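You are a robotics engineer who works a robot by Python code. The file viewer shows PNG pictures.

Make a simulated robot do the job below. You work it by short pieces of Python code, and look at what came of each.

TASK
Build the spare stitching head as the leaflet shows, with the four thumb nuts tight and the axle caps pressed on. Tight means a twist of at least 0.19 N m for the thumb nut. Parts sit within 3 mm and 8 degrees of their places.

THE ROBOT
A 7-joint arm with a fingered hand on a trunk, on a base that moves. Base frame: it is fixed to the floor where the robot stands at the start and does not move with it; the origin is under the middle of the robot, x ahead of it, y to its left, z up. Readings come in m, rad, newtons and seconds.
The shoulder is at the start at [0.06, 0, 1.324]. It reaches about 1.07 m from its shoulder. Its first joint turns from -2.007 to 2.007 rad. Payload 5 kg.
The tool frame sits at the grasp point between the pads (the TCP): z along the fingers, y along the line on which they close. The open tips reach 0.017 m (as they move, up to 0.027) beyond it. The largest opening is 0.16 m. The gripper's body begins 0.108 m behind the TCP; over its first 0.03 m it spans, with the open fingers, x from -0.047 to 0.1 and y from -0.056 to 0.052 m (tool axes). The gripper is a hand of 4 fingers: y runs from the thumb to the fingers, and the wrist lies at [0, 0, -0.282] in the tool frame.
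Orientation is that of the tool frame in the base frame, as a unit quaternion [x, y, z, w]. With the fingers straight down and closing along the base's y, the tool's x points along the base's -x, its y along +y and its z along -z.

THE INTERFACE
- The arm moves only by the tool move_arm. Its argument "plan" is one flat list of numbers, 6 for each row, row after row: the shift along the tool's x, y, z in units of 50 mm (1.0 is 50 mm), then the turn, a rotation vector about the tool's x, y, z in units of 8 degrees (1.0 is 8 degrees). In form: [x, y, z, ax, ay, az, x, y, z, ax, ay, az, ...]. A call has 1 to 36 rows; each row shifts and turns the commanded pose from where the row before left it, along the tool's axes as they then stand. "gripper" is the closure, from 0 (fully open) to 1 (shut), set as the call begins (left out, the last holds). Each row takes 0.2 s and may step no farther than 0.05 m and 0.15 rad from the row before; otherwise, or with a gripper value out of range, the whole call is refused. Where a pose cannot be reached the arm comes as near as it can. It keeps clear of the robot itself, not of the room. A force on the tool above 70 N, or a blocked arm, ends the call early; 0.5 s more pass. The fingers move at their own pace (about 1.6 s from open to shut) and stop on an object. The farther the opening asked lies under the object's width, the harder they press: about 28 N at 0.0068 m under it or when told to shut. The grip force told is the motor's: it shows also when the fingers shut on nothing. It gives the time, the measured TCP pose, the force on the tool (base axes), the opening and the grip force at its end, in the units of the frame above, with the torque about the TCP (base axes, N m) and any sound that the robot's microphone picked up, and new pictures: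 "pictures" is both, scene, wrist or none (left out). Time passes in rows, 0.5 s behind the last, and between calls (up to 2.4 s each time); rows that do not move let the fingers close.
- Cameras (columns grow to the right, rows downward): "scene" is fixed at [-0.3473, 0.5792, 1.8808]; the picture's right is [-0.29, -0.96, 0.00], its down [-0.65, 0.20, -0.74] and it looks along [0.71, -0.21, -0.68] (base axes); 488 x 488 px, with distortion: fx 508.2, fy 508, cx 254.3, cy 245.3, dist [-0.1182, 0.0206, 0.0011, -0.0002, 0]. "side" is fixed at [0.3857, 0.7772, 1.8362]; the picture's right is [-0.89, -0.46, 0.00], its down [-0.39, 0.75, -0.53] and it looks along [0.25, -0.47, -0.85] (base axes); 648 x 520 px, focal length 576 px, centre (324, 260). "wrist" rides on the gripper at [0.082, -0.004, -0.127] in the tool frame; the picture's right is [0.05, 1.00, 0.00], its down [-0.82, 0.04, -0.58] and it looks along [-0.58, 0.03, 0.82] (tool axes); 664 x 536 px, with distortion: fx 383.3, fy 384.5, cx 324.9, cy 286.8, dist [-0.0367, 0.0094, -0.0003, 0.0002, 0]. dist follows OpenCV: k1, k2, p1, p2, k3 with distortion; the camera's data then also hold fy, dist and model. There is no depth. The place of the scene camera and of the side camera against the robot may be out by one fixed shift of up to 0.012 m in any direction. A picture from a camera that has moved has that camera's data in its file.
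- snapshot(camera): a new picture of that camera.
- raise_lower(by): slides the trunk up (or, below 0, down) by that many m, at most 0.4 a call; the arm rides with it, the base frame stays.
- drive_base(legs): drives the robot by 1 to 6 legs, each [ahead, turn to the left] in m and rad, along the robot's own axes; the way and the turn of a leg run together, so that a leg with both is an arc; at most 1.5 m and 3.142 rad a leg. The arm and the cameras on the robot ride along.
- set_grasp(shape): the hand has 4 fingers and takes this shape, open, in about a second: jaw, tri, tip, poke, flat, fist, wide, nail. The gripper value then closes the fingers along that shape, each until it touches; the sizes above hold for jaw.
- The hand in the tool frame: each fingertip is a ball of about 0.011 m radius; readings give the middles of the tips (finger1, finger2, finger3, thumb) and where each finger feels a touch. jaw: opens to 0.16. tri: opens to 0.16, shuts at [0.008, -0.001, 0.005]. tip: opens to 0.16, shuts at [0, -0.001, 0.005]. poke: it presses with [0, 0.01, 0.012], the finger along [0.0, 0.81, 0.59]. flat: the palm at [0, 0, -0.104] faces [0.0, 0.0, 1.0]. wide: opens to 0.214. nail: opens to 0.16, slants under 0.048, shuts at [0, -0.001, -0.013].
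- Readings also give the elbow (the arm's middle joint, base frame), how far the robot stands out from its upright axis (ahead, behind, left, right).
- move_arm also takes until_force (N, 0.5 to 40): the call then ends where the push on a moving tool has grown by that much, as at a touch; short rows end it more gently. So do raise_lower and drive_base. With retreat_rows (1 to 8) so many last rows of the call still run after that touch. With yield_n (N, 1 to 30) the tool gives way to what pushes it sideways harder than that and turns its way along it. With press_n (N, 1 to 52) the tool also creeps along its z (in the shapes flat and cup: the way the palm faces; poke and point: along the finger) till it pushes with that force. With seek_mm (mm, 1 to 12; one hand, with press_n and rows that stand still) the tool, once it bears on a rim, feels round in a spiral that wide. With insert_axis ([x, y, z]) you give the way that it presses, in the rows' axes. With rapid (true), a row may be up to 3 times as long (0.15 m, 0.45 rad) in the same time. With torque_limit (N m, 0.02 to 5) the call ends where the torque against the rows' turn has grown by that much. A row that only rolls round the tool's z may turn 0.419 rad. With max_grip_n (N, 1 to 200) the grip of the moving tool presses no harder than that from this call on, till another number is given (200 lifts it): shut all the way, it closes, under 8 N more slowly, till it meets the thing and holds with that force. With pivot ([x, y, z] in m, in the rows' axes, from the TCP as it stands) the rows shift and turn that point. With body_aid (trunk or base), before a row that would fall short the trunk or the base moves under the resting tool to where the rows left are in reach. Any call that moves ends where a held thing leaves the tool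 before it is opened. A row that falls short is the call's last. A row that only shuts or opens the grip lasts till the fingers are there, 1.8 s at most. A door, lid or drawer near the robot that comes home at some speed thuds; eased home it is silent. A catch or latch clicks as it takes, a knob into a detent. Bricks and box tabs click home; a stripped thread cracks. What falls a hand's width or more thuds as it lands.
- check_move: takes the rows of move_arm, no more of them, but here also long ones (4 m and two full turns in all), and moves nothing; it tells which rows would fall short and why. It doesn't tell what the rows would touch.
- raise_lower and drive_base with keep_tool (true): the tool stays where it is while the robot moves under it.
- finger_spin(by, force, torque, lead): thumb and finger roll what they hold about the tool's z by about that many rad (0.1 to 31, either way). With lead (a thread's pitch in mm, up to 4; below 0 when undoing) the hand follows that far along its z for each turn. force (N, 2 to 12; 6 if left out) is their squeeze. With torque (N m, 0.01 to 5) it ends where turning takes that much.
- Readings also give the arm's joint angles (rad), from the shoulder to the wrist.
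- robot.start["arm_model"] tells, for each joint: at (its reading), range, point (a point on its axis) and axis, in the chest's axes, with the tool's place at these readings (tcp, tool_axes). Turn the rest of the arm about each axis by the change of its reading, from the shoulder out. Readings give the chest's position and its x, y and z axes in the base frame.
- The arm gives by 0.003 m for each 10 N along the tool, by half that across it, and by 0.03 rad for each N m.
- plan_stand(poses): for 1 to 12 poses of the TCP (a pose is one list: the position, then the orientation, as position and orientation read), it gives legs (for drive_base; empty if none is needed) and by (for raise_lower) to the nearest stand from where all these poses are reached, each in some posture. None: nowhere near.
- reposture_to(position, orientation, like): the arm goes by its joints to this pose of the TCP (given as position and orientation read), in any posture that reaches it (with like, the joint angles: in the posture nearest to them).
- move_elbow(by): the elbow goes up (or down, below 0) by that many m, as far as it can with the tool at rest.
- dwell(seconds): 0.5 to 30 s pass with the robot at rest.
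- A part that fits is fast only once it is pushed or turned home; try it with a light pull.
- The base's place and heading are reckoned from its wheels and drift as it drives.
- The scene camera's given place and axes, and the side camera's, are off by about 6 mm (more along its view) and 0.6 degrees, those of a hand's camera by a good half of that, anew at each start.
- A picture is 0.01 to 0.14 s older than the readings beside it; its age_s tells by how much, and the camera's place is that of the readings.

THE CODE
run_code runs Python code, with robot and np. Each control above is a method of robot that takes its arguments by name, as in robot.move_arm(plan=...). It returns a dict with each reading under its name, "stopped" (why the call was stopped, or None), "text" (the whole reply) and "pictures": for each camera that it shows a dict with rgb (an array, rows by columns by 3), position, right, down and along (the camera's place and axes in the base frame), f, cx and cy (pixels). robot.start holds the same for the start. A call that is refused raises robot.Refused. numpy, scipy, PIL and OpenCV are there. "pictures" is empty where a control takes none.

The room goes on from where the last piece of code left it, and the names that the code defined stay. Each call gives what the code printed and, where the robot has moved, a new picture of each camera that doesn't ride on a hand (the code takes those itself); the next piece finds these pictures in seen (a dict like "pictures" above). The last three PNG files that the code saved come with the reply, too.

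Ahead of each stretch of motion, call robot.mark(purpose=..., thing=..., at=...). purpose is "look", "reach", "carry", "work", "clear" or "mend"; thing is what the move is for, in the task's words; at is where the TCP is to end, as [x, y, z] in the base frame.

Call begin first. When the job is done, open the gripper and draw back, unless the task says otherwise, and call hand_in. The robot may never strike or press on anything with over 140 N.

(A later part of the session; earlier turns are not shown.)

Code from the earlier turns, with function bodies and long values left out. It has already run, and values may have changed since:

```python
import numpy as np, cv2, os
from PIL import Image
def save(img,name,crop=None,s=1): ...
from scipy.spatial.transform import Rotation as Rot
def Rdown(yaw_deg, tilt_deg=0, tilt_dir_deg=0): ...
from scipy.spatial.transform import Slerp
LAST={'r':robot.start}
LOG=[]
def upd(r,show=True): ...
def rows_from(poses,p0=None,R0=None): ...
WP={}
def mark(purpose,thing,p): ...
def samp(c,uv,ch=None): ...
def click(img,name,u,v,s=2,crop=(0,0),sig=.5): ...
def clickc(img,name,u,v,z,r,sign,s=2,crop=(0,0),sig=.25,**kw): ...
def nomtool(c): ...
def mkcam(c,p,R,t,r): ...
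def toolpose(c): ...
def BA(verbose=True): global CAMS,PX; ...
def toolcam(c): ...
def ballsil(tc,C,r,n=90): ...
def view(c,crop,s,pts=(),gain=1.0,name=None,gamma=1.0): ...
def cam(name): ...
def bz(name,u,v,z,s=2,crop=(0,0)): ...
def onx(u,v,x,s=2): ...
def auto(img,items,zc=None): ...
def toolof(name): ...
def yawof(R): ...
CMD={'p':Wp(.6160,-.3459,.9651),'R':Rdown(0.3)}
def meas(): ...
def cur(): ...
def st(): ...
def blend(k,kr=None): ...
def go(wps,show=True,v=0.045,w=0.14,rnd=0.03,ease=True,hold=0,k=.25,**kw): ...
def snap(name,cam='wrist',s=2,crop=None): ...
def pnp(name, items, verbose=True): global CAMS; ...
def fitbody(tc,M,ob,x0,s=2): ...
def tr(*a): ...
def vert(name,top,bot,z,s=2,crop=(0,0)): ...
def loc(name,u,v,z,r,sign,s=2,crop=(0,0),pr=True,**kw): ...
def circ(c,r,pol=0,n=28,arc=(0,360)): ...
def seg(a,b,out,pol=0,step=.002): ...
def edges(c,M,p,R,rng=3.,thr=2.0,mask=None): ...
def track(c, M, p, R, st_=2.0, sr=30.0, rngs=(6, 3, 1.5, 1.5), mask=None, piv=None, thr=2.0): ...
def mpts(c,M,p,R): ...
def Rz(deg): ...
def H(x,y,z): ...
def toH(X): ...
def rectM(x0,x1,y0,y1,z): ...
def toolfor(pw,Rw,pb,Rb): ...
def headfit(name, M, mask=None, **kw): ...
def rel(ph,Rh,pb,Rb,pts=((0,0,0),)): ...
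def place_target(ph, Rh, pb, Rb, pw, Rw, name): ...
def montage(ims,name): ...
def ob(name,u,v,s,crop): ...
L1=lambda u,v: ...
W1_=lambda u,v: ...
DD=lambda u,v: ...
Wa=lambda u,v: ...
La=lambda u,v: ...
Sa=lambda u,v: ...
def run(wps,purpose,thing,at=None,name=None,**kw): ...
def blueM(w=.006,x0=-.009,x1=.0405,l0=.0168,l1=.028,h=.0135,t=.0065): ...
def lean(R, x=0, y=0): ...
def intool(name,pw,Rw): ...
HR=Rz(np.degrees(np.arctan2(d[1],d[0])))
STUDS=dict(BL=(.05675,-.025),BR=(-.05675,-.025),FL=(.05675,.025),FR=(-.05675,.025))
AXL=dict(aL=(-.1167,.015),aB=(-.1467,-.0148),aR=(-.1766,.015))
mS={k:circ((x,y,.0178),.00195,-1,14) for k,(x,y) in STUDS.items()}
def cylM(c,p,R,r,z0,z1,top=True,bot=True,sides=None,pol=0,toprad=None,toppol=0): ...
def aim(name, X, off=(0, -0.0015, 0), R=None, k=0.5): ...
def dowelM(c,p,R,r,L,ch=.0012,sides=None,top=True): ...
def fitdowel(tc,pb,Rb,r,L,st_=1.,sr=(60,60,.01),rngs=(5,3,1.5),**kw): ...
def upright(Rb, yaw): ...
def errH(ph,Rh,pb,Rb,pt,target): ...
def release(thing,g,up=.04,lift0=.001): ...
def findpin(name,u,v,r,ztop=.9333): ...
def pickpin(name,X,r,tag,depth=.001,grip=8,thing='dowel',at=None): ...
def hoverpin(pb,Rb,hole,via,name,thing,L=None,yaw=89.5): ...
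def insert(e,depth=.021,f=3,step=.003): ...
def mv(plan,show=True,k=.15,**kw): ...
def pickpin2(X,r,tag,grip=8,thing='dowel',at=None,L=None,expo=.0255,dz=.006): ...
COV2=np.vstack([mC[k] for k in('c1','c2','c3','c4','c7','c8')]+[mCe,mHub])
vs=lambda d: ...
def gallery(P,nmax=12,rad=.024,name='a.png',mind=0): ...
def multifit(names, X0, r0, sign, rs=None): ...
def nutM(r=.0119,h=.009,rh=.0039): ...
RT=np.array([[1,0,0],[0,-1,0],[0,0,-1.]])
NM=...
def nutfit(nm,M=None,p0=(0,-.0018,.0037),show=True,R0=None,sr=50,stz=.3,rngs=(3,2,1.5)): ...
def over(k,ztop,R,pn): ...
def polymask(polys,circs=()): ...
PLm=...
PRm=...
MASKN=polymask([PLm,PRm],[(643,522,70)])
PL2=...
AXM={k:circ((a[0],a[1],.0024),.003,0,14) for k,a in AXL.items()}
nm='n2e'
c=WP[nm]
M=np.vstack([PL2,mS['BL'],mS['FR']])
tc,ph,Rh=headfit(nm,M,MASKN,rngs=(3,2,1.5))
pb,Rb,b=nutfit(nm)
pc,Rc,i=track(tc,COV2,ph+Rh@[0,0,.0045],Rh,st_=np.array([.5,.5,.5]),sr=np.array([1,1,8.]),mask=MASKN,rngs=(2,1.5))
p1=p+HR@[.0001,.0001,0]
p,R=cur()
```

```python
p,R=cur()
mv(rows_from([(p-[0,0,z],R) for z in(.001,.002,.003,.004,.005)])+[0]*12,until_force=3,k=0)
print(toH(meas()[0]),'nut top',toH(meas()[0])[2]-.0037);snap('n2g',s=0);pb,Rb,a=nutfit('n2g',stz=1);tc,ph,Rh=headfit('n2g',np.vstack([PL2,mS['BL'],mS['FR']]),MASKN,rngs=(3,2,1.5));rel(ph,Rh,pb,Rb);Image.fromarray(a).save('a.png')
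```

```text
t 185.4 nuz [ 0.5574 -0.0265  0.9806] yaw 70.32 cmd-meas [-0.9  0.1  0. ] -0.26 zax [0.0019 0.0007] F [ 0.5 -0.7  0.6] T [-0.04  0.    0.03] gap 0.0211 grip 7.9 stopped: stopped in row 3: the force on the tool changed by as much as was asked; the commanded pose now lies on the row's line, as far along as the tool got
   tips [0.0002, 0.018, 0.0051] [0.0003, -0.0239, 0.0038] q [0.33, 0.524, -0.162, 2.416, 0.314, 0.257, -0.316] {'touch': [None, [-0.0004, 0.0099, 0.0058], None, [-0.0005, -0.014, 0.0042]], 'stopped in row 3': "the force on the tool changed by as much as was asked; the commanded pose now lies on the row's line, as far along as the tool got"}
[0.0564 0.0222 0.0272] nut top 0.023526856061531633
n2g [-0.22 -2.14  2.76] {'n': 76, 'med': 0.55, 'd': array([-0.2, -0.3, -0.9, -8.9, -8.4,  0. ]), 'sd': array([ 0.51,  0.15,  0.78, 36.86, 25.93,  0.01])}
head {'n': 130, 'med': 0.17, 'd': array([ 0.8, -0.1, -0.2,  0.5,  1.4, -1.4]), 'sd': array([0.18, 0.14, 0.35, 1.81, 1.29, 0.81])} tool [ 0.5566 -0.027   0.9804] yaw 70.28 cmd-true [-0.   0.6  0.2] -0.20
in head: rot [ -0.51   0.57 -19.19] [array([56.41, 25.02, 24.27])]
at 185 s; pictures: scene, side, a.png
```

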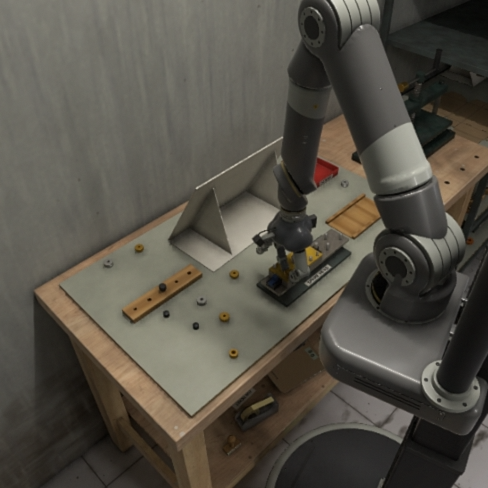

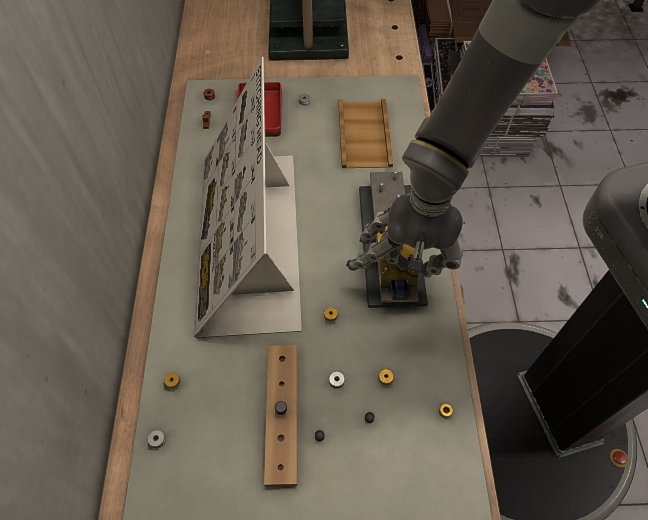

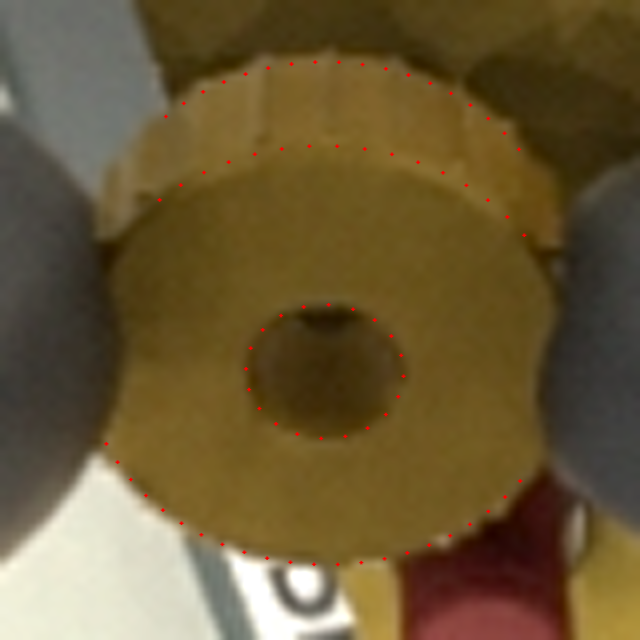

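```python
r=robot.finger_spin(by=6.3,force=8,torque=.22,lead=1.0);upd(r);print(r['text'])
blend(1,.3)
print(toH(meas()[0]))
snap('n2h');pb,Rb,a=nutfit('n2h',stz=1);tc,ph,Rh=headfit('n2h',np.vstack([PL2,mS['BL'],mS['FR']]),MASKN,rngs=(3,2,1.5));rel(ph,Rh,pb,Rb);Image.fromarray(a).save('a.png')
```

```text
t 225.4 nuz [ 0.554  -0.0213  0.9936] yaw 179.94 cmd-meas [  2.6  -5.2 -13. ] -109.85 zax [-0.0101  0.0089] F [0.5 0.2 1.2] T [ 0.02  0.03 -0.03] gap 0.03 grip 0.0 stopped: None
   tips [0.0001, 0.0255, 0.007] [0.0001, -0.0274, 0.0043] q [-0.62, 1.073, -1.199, 2.421, 1.159, 1.14, 2.978] {'mean force': [0.17, 0.39, 0.03], 'fingers rolled': 6.301, 'strokes': 7}
clock: 225.4
position: [0.4927, 0.2543, 0.9936]
orientation: [-0.254, 0.967, 0.003, -0.006]
ft_force: [0.3, 0.4, 1.2]
mean force: [0.17, 0.39, 0.03]
ft_torque: [0.0, 0.04, -0.03]
finger_gap: 0.03
gripper_force: 0.0
shape: tip
fingertips: [[0.0305, 0.1242, -0.0152], [0.0001, 0.0255, 0.007], [-0.0303, 0.1254, -0.0151], [0.0001, -0.0274, 0.0043]]
joint angles: [-0.62, 1.073, -1.199, 2.421, 1.159, 1.14, 2.978]
elbow: [0.2677, 0.4885, 1.4924]
trunk travel left (down, up): [-0.932, 0.058]
robot x, y, heading: [0.1211, 0.1146, 0.758]
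stands out: [0.45, 0.302, 0.345, 0.345]
chest position: [0.1223, 0.1156, 1.3235]
chest axes: [[0.7257, 0.688, -0.0001], [-0.688, 0.7257, -0.0001], [0.0, 0.0001, 1.0]]
fingers rolled: 6.301
strokes: 7
[0.0616 0.0256 0.0402]
n2h [-0.56 -1.89  3.4 ] {'n': 43, 'med': 0.4, 'd': array([-0.6, -0.1, -0.3, 11. ,  3.3, -0. ]), 'sd': array([ 0.54,  0.43,  0.83, 45.81, 40.18,  0.01])}
head {'n': 57, 'med': 0.26, 'd': array([ 0.4, -0.1, -0.7,  0.7,  0.1, -2.1]), 'sd': array([0.28, 0.22, 0.37, 1.8 , 1.94, 1.75])} tool [ 0.5549 -0.0198  0.9927] yaw 179.92 cmd-true [-0.9 -1.5  0.9] -76.88
in head: rot [ 0.91 -0.34 90.44] [array([61.3 , 24.17, 35.91])]
at 225 s; pictures: scene, side, n2h.png, a.png
```

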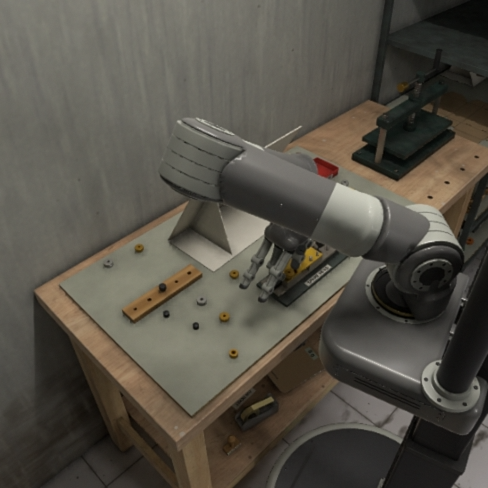

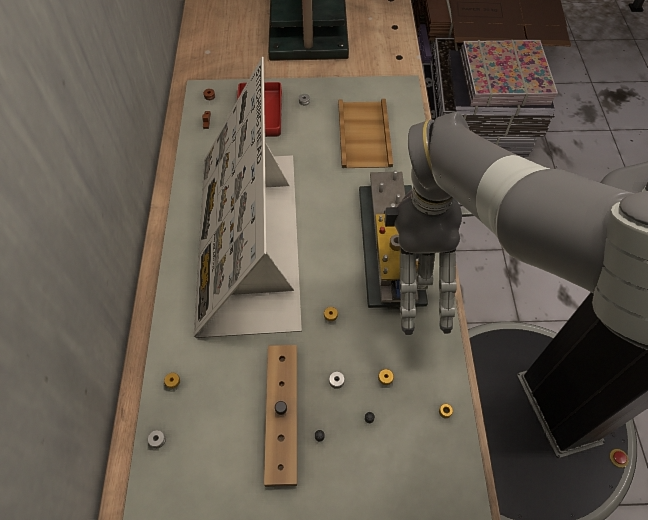

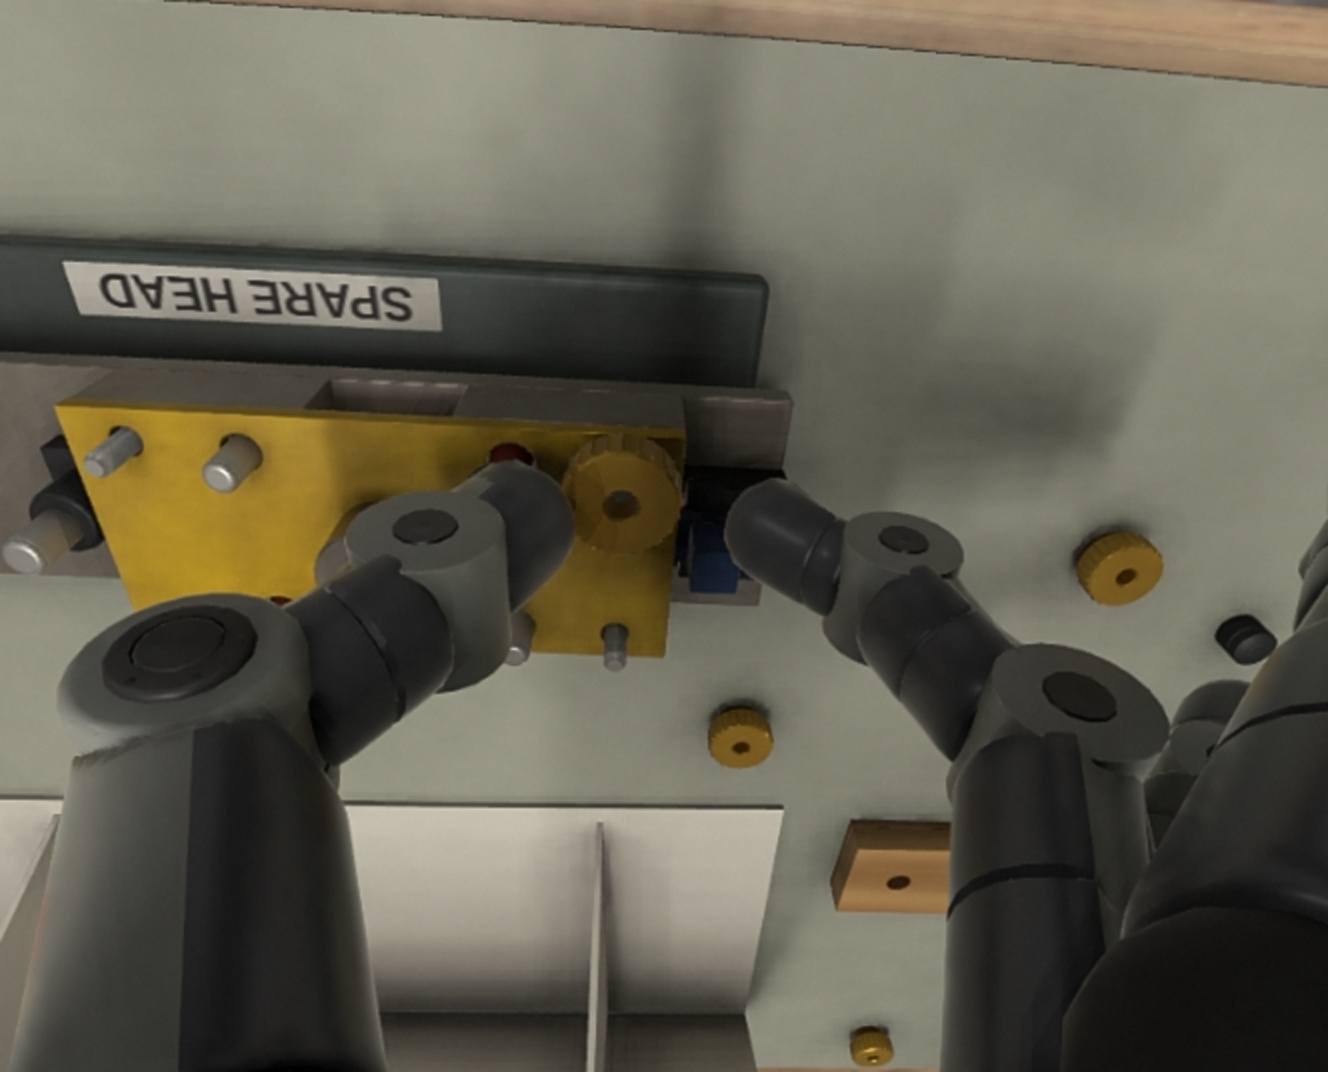

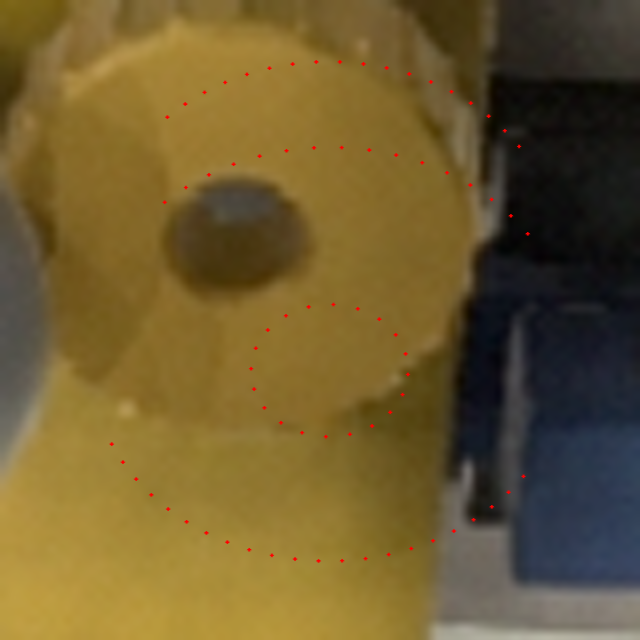

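```python
blend(1,1)
nm='n2h';c=WP[nm]
M=np.vstack([PL2[PL2[:,0]>0],mS['BL'],mS['FR'],seg((-.09,.0325,-.019),(-.073,.0325,-.019),(0,1,0))])
Mc=COV2.copy();Mc[:,2]+=.005;Mc[:,:3]=Mc[:,:3]@Rot.from_rotvec([0,0,np.radians(-.3)]).as_matrix().T+[-.0002,-.0004,0]
print(np.unique(COV2[:,2].round(4)))
MK=polymask([PLm,PRm,[(u-22,v) for u,v in PLm],[(u+32,v) for u,v in PRm],[(u+70,v) for u,v in PRm]],[(622,495,68)])
tc,ph,Rh=headfit(nm,M,MK,rngs=(4,2,1.5),st_=2.,sr=np.array([5,5,5.]))
pb,Rb,i=track(tc,NM,ph+Rh@[*STUDS['FL'],.021],RT,st_=np.array([.3,.3,2]),sr=np.array([10,10,.01]),rngs=(3,2,1.5));print(i);rel(ph,Rh,pb,Rb)
view(c,(0,170,420,350),3,[(mpts(tc,M,ph,Rh),(255,0,0)),(mpts(tc,Mc,ph,Rh),(0,0,255)),(mpts(tc,NM,pb,Rb),(0,255,0)),(mpts(tc,mS['FL'],ph,Rh),(255,255,255))],gamma=.75,name='a.png')
view(c,(270,200,400,320),9,[(mpts(tc,NM,pb,Rb),(0,255,0)),(mpts(tc,mS['FL'],ph,Rh),(255,255,255))],gamma=.7,name='b.png')
save(seen['side']['rgb'],'side.png',(300,150,520,350),5)
print(LOG[-1][:10]);print(r.keys())
```

```text
[0.     0.0158]
head {'n': 55, 'med': 0.37, 'd': array([ 0.6, -0.1, -1.2,  2. ,  1.9, -3. ]), 'sd': array([0.37, 0.35, 0.46, 4.2 , 4.44, 2.5 ])} tool [ 0.5551 -0.0198  0.9922] yaw 179.87 cmd-true [-1.  -1.5  1.4] -76.83
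{'n': 74, 'med': 0.27, 'd': array([-0. , -0.2, -3.6, -0.4, -1.8,  0. ]), 'sd': array([0.27, 0.13, 0.52, 9.75, 9.33, 0.01])}
in head: rot [ 0.03 -0.61 90.39] [array([56.57, 24.92, 24.64])]
clock: 185
dict_keys(['stopped', 'text', 'clock', 'position', 'orientation', 'ft_force', 'mean force', 'ft_torque', 'finger_gap', 'gripper_force', 'shape', 'fingertips', 'joint angles', 'elbow', 'trunk travel left (down, up)', 'robot x, y, heading', 'stands out', 'chest position', 'chest axes', 'fingers rolled', 'strokes', 'pictures'])
at 225 s; pictures: a.png, b.png, side.png
```

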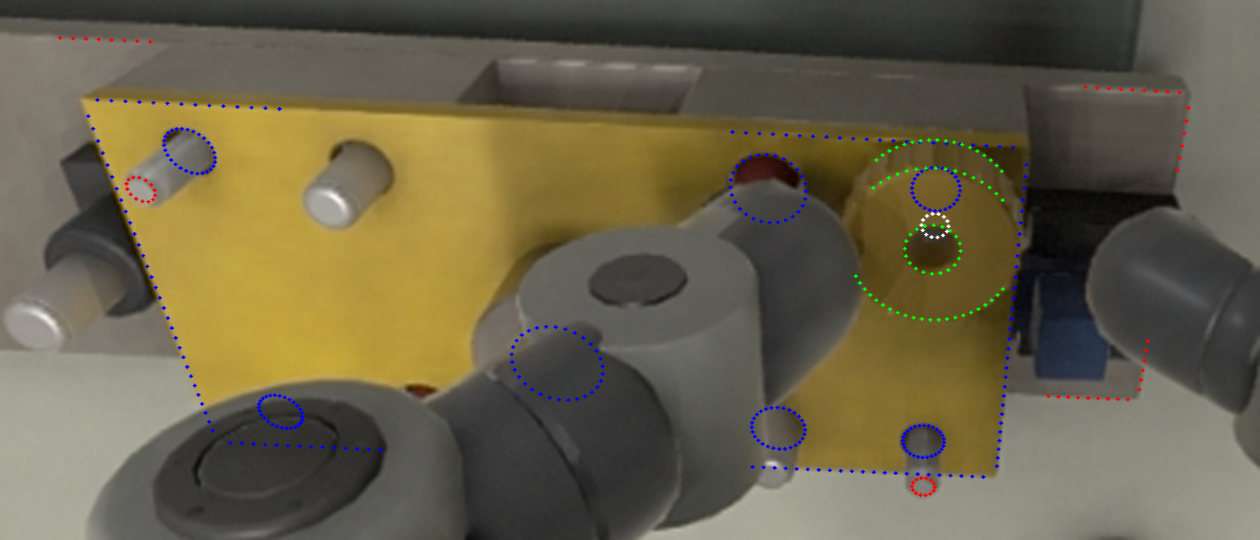

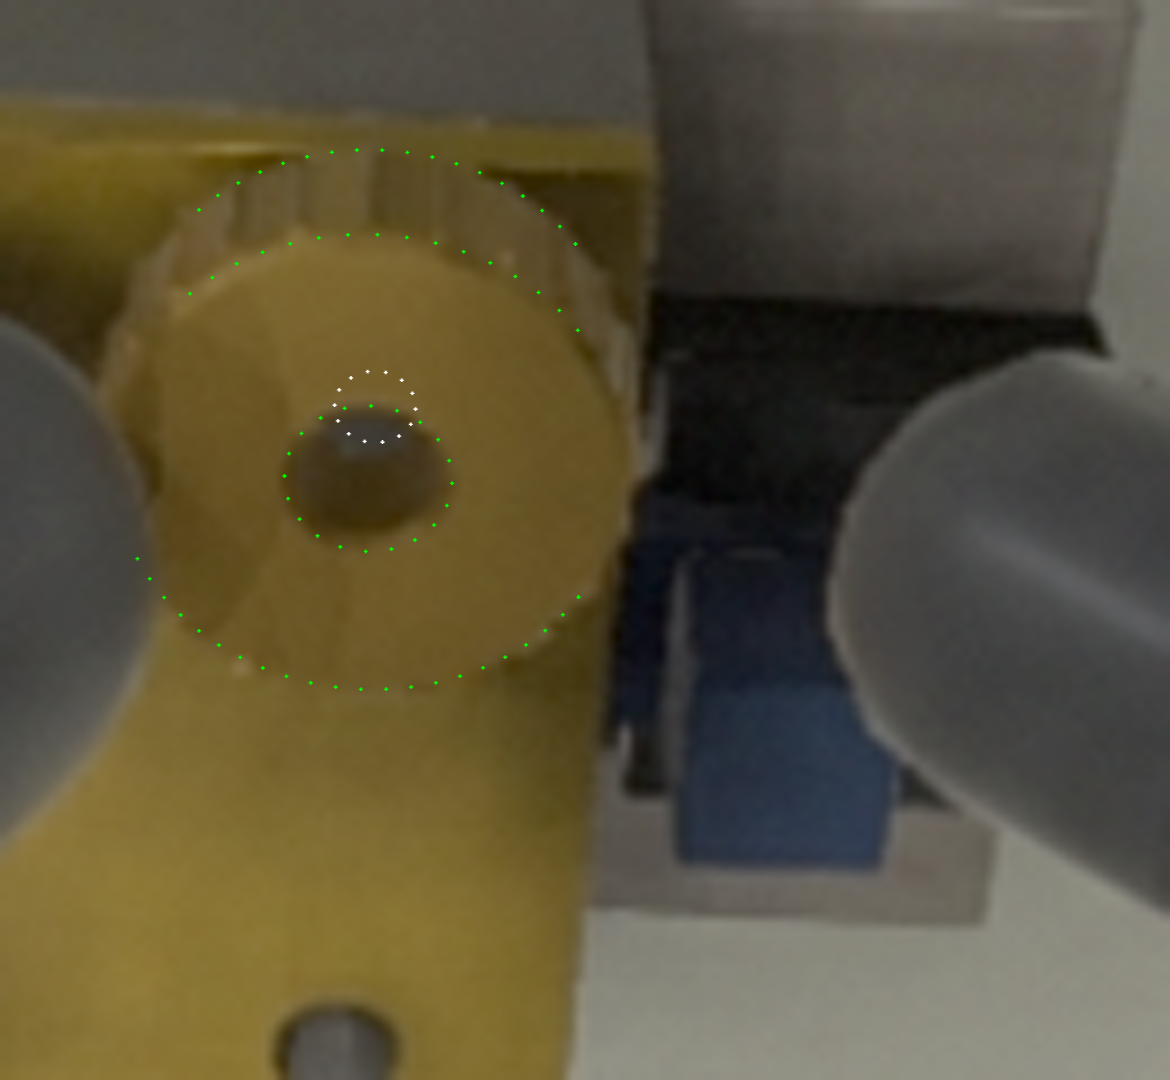

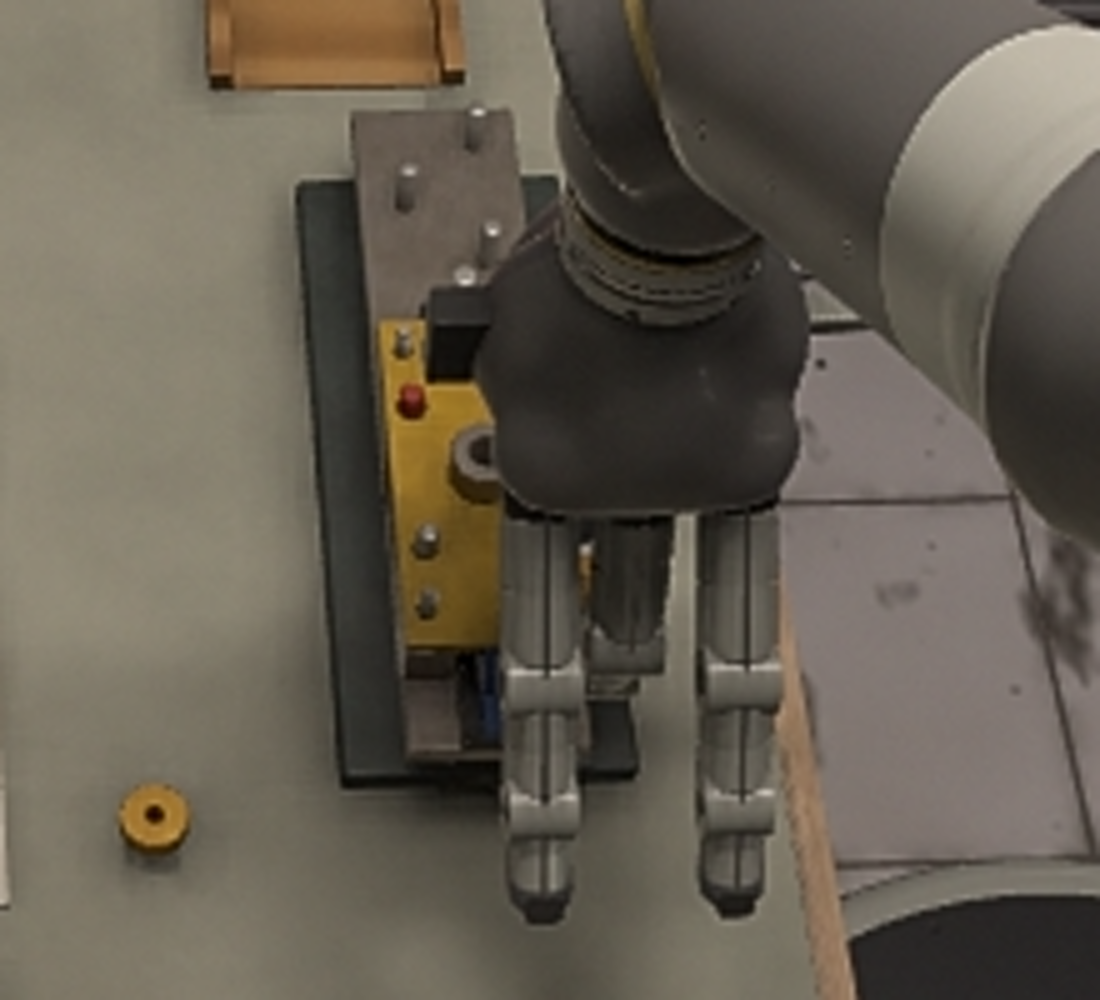

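```python
PIV=np.array([-.0002,-.002,0])
def yawH(th): return yawof(np.stack([HR[:,0],-HR[:,1],-HR[:,2]],1))+th+90
def nutpose(k,th,z):
    R=Rdown(yawH(th));return H(*STUDS[k],z)-R@PIV,R
print(yawH(-50),yawH(-122))
g,R=nutpose('FL',-50,.05)
mark('mend','thumb nut',nutpose('FL',-50,.027)[0])
p,R0=cur();R1=Rdown(180)
a=np.radians(yawH(-50)+180);n=14
plan=rows_from([(p+[0,0,.008],R0),(g,R1)])
w=np.ones(n);w[0]=w[-1]=.5;w*=a/w.sum();print(w.max())
for x in w: plan+=[0,0,0,0,0,-x/np.radians(8)]
print(robot.check_move(plan=plan)['text'])
mv(plan,k=0);print(LAST['r']['elbow'])
snap('n2i');0
```

```text
129.47621644837096 57.47621644837096
0.4154906872029773
every row is in reach
fingertips at the last pose, as now bent (base frame): [[0.513, 0.381, 1.017], [0.505, 0.277, 0.996], [0.569, 0.359, 1.017], [0.486, 0.227, 0.999]]
t 229.0 nuz [ 0.5565 -0.0238  1.0016] yaw 129.77 cmd-meas [-0.5 -0.9  1.8] -0.29 zax [ 0.0005 -0.0056] F [-0.   1.2  0.6] T [ 0.01  0.03 -0.02] gap 0.03 grip 0.0 stopped: None
   tips [0.0001, 0.0255, 0.007] [0.0001, -0.0274, 0.0043] q [0.342, 0.452, -0.136, 2.429, 0.126, 0.309, -1.187] 
[0.354, 0.2359, 1.6535]
at 229 s; pictures: scene, side, n2i.png
```

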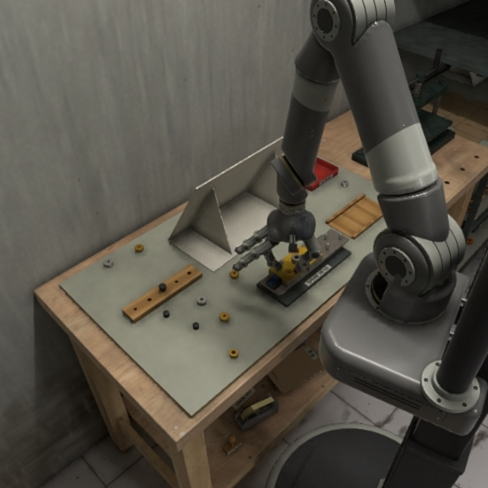

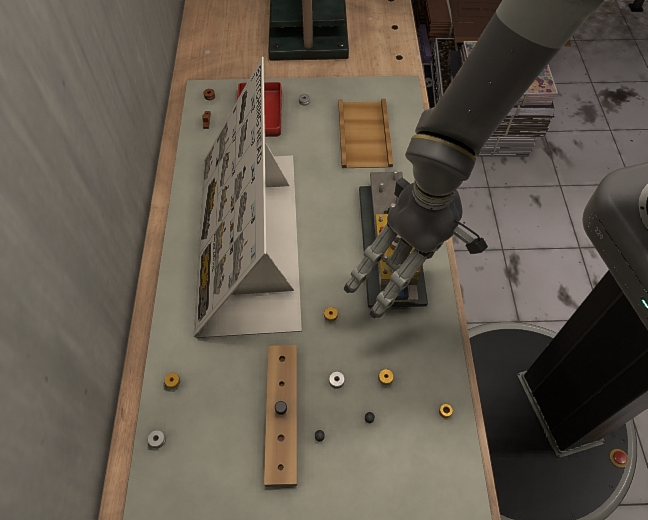

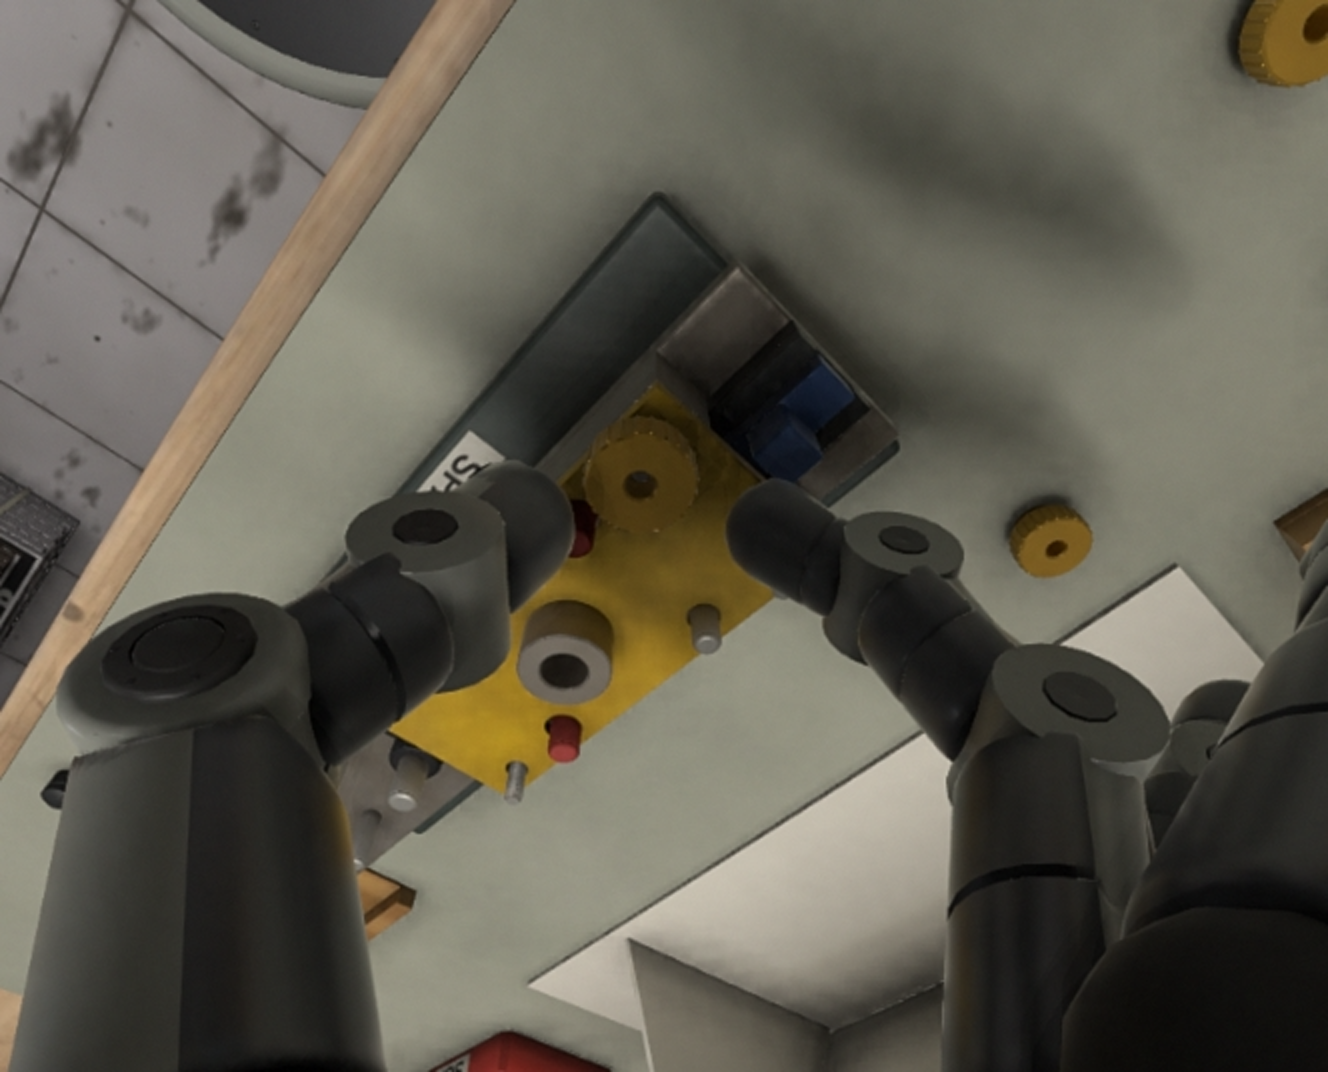

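```python
PIV=np.array([-.0002,-.0015,0]);GO=1-.032/.16
MKO=polymask([PLm,PRm,[(u-26,v) for u,v in PLm],[(u+36,v) for u,v in PRm]],[(643,510,80)])
DOW={'BL':(.031,-.0235),'BR':(-.031,-.0235),'FL':(.031,.0235),'FR':(-.031,.0235)}
# cover as it lies now, in the head frame
def coverM(dx=-.0002,dy=-.0004,yaw=-.3,z=.005):
    Q=Rot.from_rotvec([0,0,np.radians(yaw)]).as_matrix()
    M=np.vstack([seg((-.069,s*.0327,0),(.069,s*.0327,0),(0,s,0)) for s in(1,-1)]+[seg((s*.0703,-.031,0),(s*.0703,.031,0),(s,0,0)) for s in(1,-1)]+[COV2[COV2[:,2]>.01]])
    M=M.copy();M[:,:3]=M[:,:3]@Q.T+[dx,dy,z];M[:,3:6]=M[:,3:6]@Q.T;M[:,6:9]=M[:,6:9]@Q.T;return M
CV=coverM()
def nutz(nm,k,M,z0,show=True,mask=None):
    c=WP[nm];tc,ph,Rh=headfit(nm,M,MKO if mask is None else mask,rngs=(3,2,1.5))
    pb,Rb,i=track(tc,NM,ph+Rh@[*STUDS[k],z0],RT,st_=np.array([.25,.5,2]),sr=np.array([10,10,.01]),rngs=(3,2,1.5))
    pr=Rh.T@(pb-ph);o=Rh.T@(np.array(tc['position'])-ph);d=(pr-o)[:2];s=np.array(STUDS[k])-o[:2]
    zz=o[2]+(pr-o)[2]*(s@d)/(d@d)
    print('nut in tool',np.round(pb*1000,1),'in head',np.round(pr*1000,2),'top if centred %.2f'%(zz*1000),i['med'])
    if show: view(c,(150,80,500,440),3,[(mpts(tc,M,ph,Rh),(255,0,0)),(mpts(tc,NM,pb,Rb),(0,255,0))],gamma=.7,name='a.png')
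    return zz,pb
MF=np.vstack([PL2[PL2[:,0]>0],mS['BR'],CV])
nutz('n2i','FL',MF,.024,show=False)
g,R=nutpose('FL',-50,.0265)
mark('work','thumb nut',g)
go([(g+[0,0,.008],R),(g,R)],v=.006,k=0,gripper=GO)
snap('n2j',s=0);nutz('n2j','FL',MF,.024)
```

```text
head {'n': 163, 'med': 0.2, 'd': array([ 0.3, -0.1, -0.3,  0.3, -0.2, -0.1]), 'sd': array([0.24, 0.18, 0.32, 1.78, 1.77, 1.53])} tool [ 0.5568 -0.0235  1.002 ] yaw 129.85 cmd-true [-0.8 -1.3  1.3] -0.37
nut in tool [-0.5 -2.9 24.6] in head [57.05 24.71 24.11] top if centred 24.05 0.43
t 230.7 nuz [ 0.5567 -0.0257  0.9816] yaw 129.18 cmd-meas [-1.1  0.6 -1.7] 0.29 zax [ 0.0046 -0.0039] F [1.  1.1 5.7] T [ 0.1  -0.13  0.01] gap 0.0325 grip 0.1 stopped: None
   tips [0.0003, 0.0247, 0.0049] [0.0004, -0.0296, 0.0037] q [0.38, 0.515, -0.098, 2.421, 0.162, 0.241, -1.185] {'touch': [None, [0.0008, 0.0234, 0.0174], None, None]}
head {'n': 145, 'med': 0.3, 'd': array([ 0.8, -0.6, -1. ,  0.8, -0.6,  0.5]), 'sd': array([0.27, 0.19, 0.32, 1.86, 1.86, 1.67])} tool [ 0.5576 -0.0245  0.9808] yaw 129.41 cmd-true [-2.  -0.6 -0.9] 0.06
nut in tool [ 0.6 -3.5  2.2] in head [56.74 25.04 25.2 ] top if centred 25.17 0.19
at 231 s; pictures: scene, side, a.png
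```

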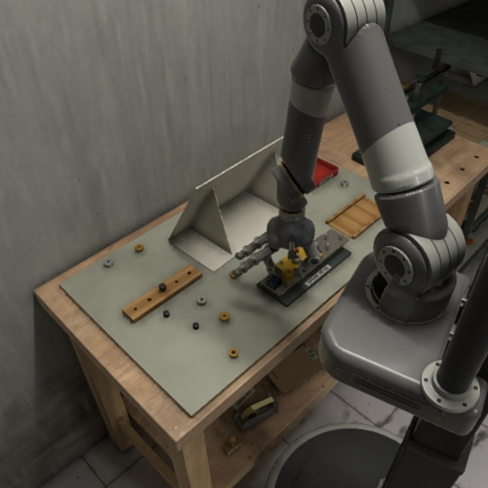

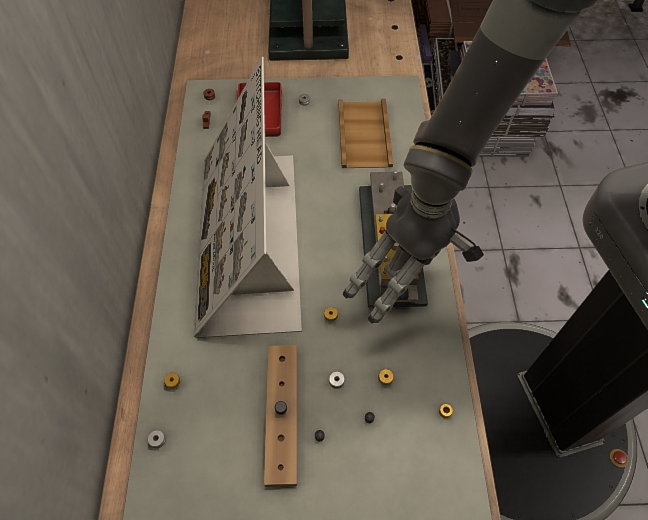

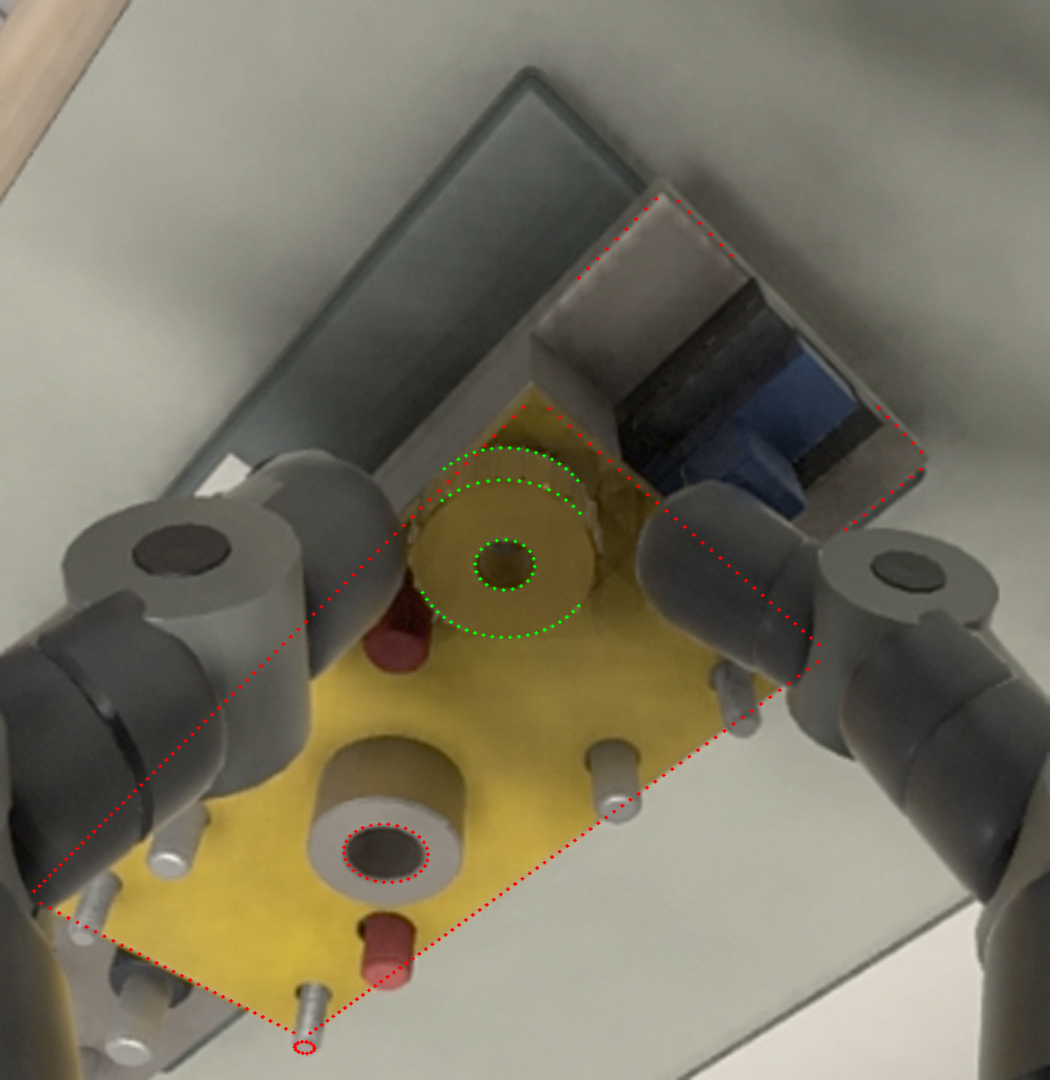

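```python
def roll(deg,n=None,pre=0,post=0,show=False,piv=None,**kw):
    # clockwise from above for deg>0, about the nut's axis
    piv=PIV if piv is None else piv
    n=n or int(np.ceil(abs(np.radians(deg))/.40));w=np.ones(n)/n if np.isscalar(n) else np.array(n)/sum(n)
    plan=[0.]*6*pre+[x for a in w for x in(0,0,0,0,0,deg*a/8)]+[0.]*6*post
    p,R=cur();r=robot.move_arm(plan=[float(x) for x in plan],pivot=[float(x) for x in piv],**kw);LAST['r']=r;LOG.append(r['text'])
    if r['stopped']:
        a=Rot.from_matrix(R.T@meas()[1]).as_rotvec()[2]
    else: a=np.radians(deg)
    R1=R@Rot.from_rotvec([0,0,a]).as_matrix();CMD['p'],CMD['R']=p+R@piv-R1@piv,R1
    if show: st()
    return r
def brief(tag=''):
    r=LAST['r'];p,R=meas();q=toH(p+R@PIV)
    print(tag,'t %.1f'%r['clock'],'axis',np.round(q*1000,1),'th %.1f'%((yawof(R)-yawH(0)+180)%360-180),'cmd %.1f'%((yawof(CMD['R'])-yawH(0)+180)%360-180),'F',np.round(HR.T@r['ft_force'],1),'Tz %.2f'%r['ft_torque'][2],'gap',r['finger_gap'],'g',r['gripper_force'],[None if t is None else list(np.round(np.array(t)*1000,0)) for t in r.get('touch',[])],r['stopped'] or '',r.get('sound',''))
g,R=nutpose('FL',-67,.027)
p,R0=cur()
mv(rows_from([(p+[0,0,.002],R0),((p+g)/2+[0,0,.0015],Slerp([0,1],Rot.from_matrix([R0,R]))(.5).as_matrix())] if False else [(p+[0,0,.002],R0)]+[(p+(g-p)*t+[0,0,.002*(1-t)],Slerp([0,1],Rot.from_matrix([R0,R]))(t).as_matrix()) for t in(.33,.67,1)]),k=0,show=False);brief()
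snap('n2k',s=0)
for j in range(2):
    roll(54,pre=1,gripper=1,max_grip_n=8,torque_limit=.15);brief('turn');snap('n2l',s=0)
    if LAST['r']['stopped']: break
    roll(-54,pre=1,gripper=GO);brief('back')
snap('n2m',s=0)
nutz('n2k','FL',MF,.024,show=False);nutz('n2m','FL',MF,.024)
```

```text
t 232.0 axis [57.3 25.6 28.1] th -67.3 cmd -67.0 F [-1.7  0.4  1. ] Tz -0.04 gap 0.0315 g 0.1 [None, [np.float64(7.0), np.float64(31.0), np.float64(16.0)], None, None]  
turn t 233.9 axis [57.7 25.4 25.7] th -121.1 cmd -121.0 F [ 0.8 -1.5  0. ] Tz 0.08 gap 0.0217 g 8.1 [None, [np.float64(-2.0), np.float64(12.0), np.float64(6.0)], None, [np.float64(0.0), np.float64(-13.0), np.float64(4.0)]]  
back t 235.8 axis [57.4 24.8 27. ] th -66.8 cmd -67.0 F [0.1 0.3 0.6] Tz 0.02 gap 0.0324 g 0.1 [None, [np.float64(6.0), np.float64(29.0), np.float64(16.0)], None, None]  
turn t 237.7 axis [58.2 24.6 25.9] th -121.4 cmd -121.0 F [-1.5 -2.  -0.7] Tz 0.06 gap 0.0213 g 8.0 [None, [np.float64(0.0), np.float64(12.0), np.float64(6.0)], None, [np.float64(-1.0), np.float64(-13.0), np.float64(4.0)]]  
back t 239.6 axis [57.3 24.  26.5] th -66.8 cmd -67.0 F [-0.9 -0.1  1. ] Tz -0.02 gap 0.0323 g 0.1 [None, [np.float64(6.0), np.float64(29.0), np.float64(16.0)], None, None]  
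head {'n': 176, 'med': 0.18, 'd': array([ 0.7, -1.1, -1.1,  0.6, -0.7,  1.2]), 'sd': array([0.2 , 0.16, 0.27, 1.78, 1.72, 1.53])} tool [ 0.5566 -0.0251  0.9795] yaw 112.39 cmd-true [-0.7 -0.3  0.9] 0.08
nut in tool [-0.1 -1.9  1.8] in head [56.98 24.74 24.26] top if centred 24.11 0.41
head {'n': 177, 'med': 0.15, 'd': array([ 0.5,  0. , -0.3, -0.1, -0.1,  1.6]), 'sd': array([0.2 , 0.17, 0.27, 1.78, 1.68, 1.56])} tool [ 0.5567 -0.0246  0.9792] yaw 112.86 cmd-true [-0.8 -0.8  1.2] -0.39
nut in tool [-0.5 -2.4  1.8] in head [56.9  24.84 23.96] top if centred 23.87 0.32
at 240 s; pictures: scene, side, a.png
```

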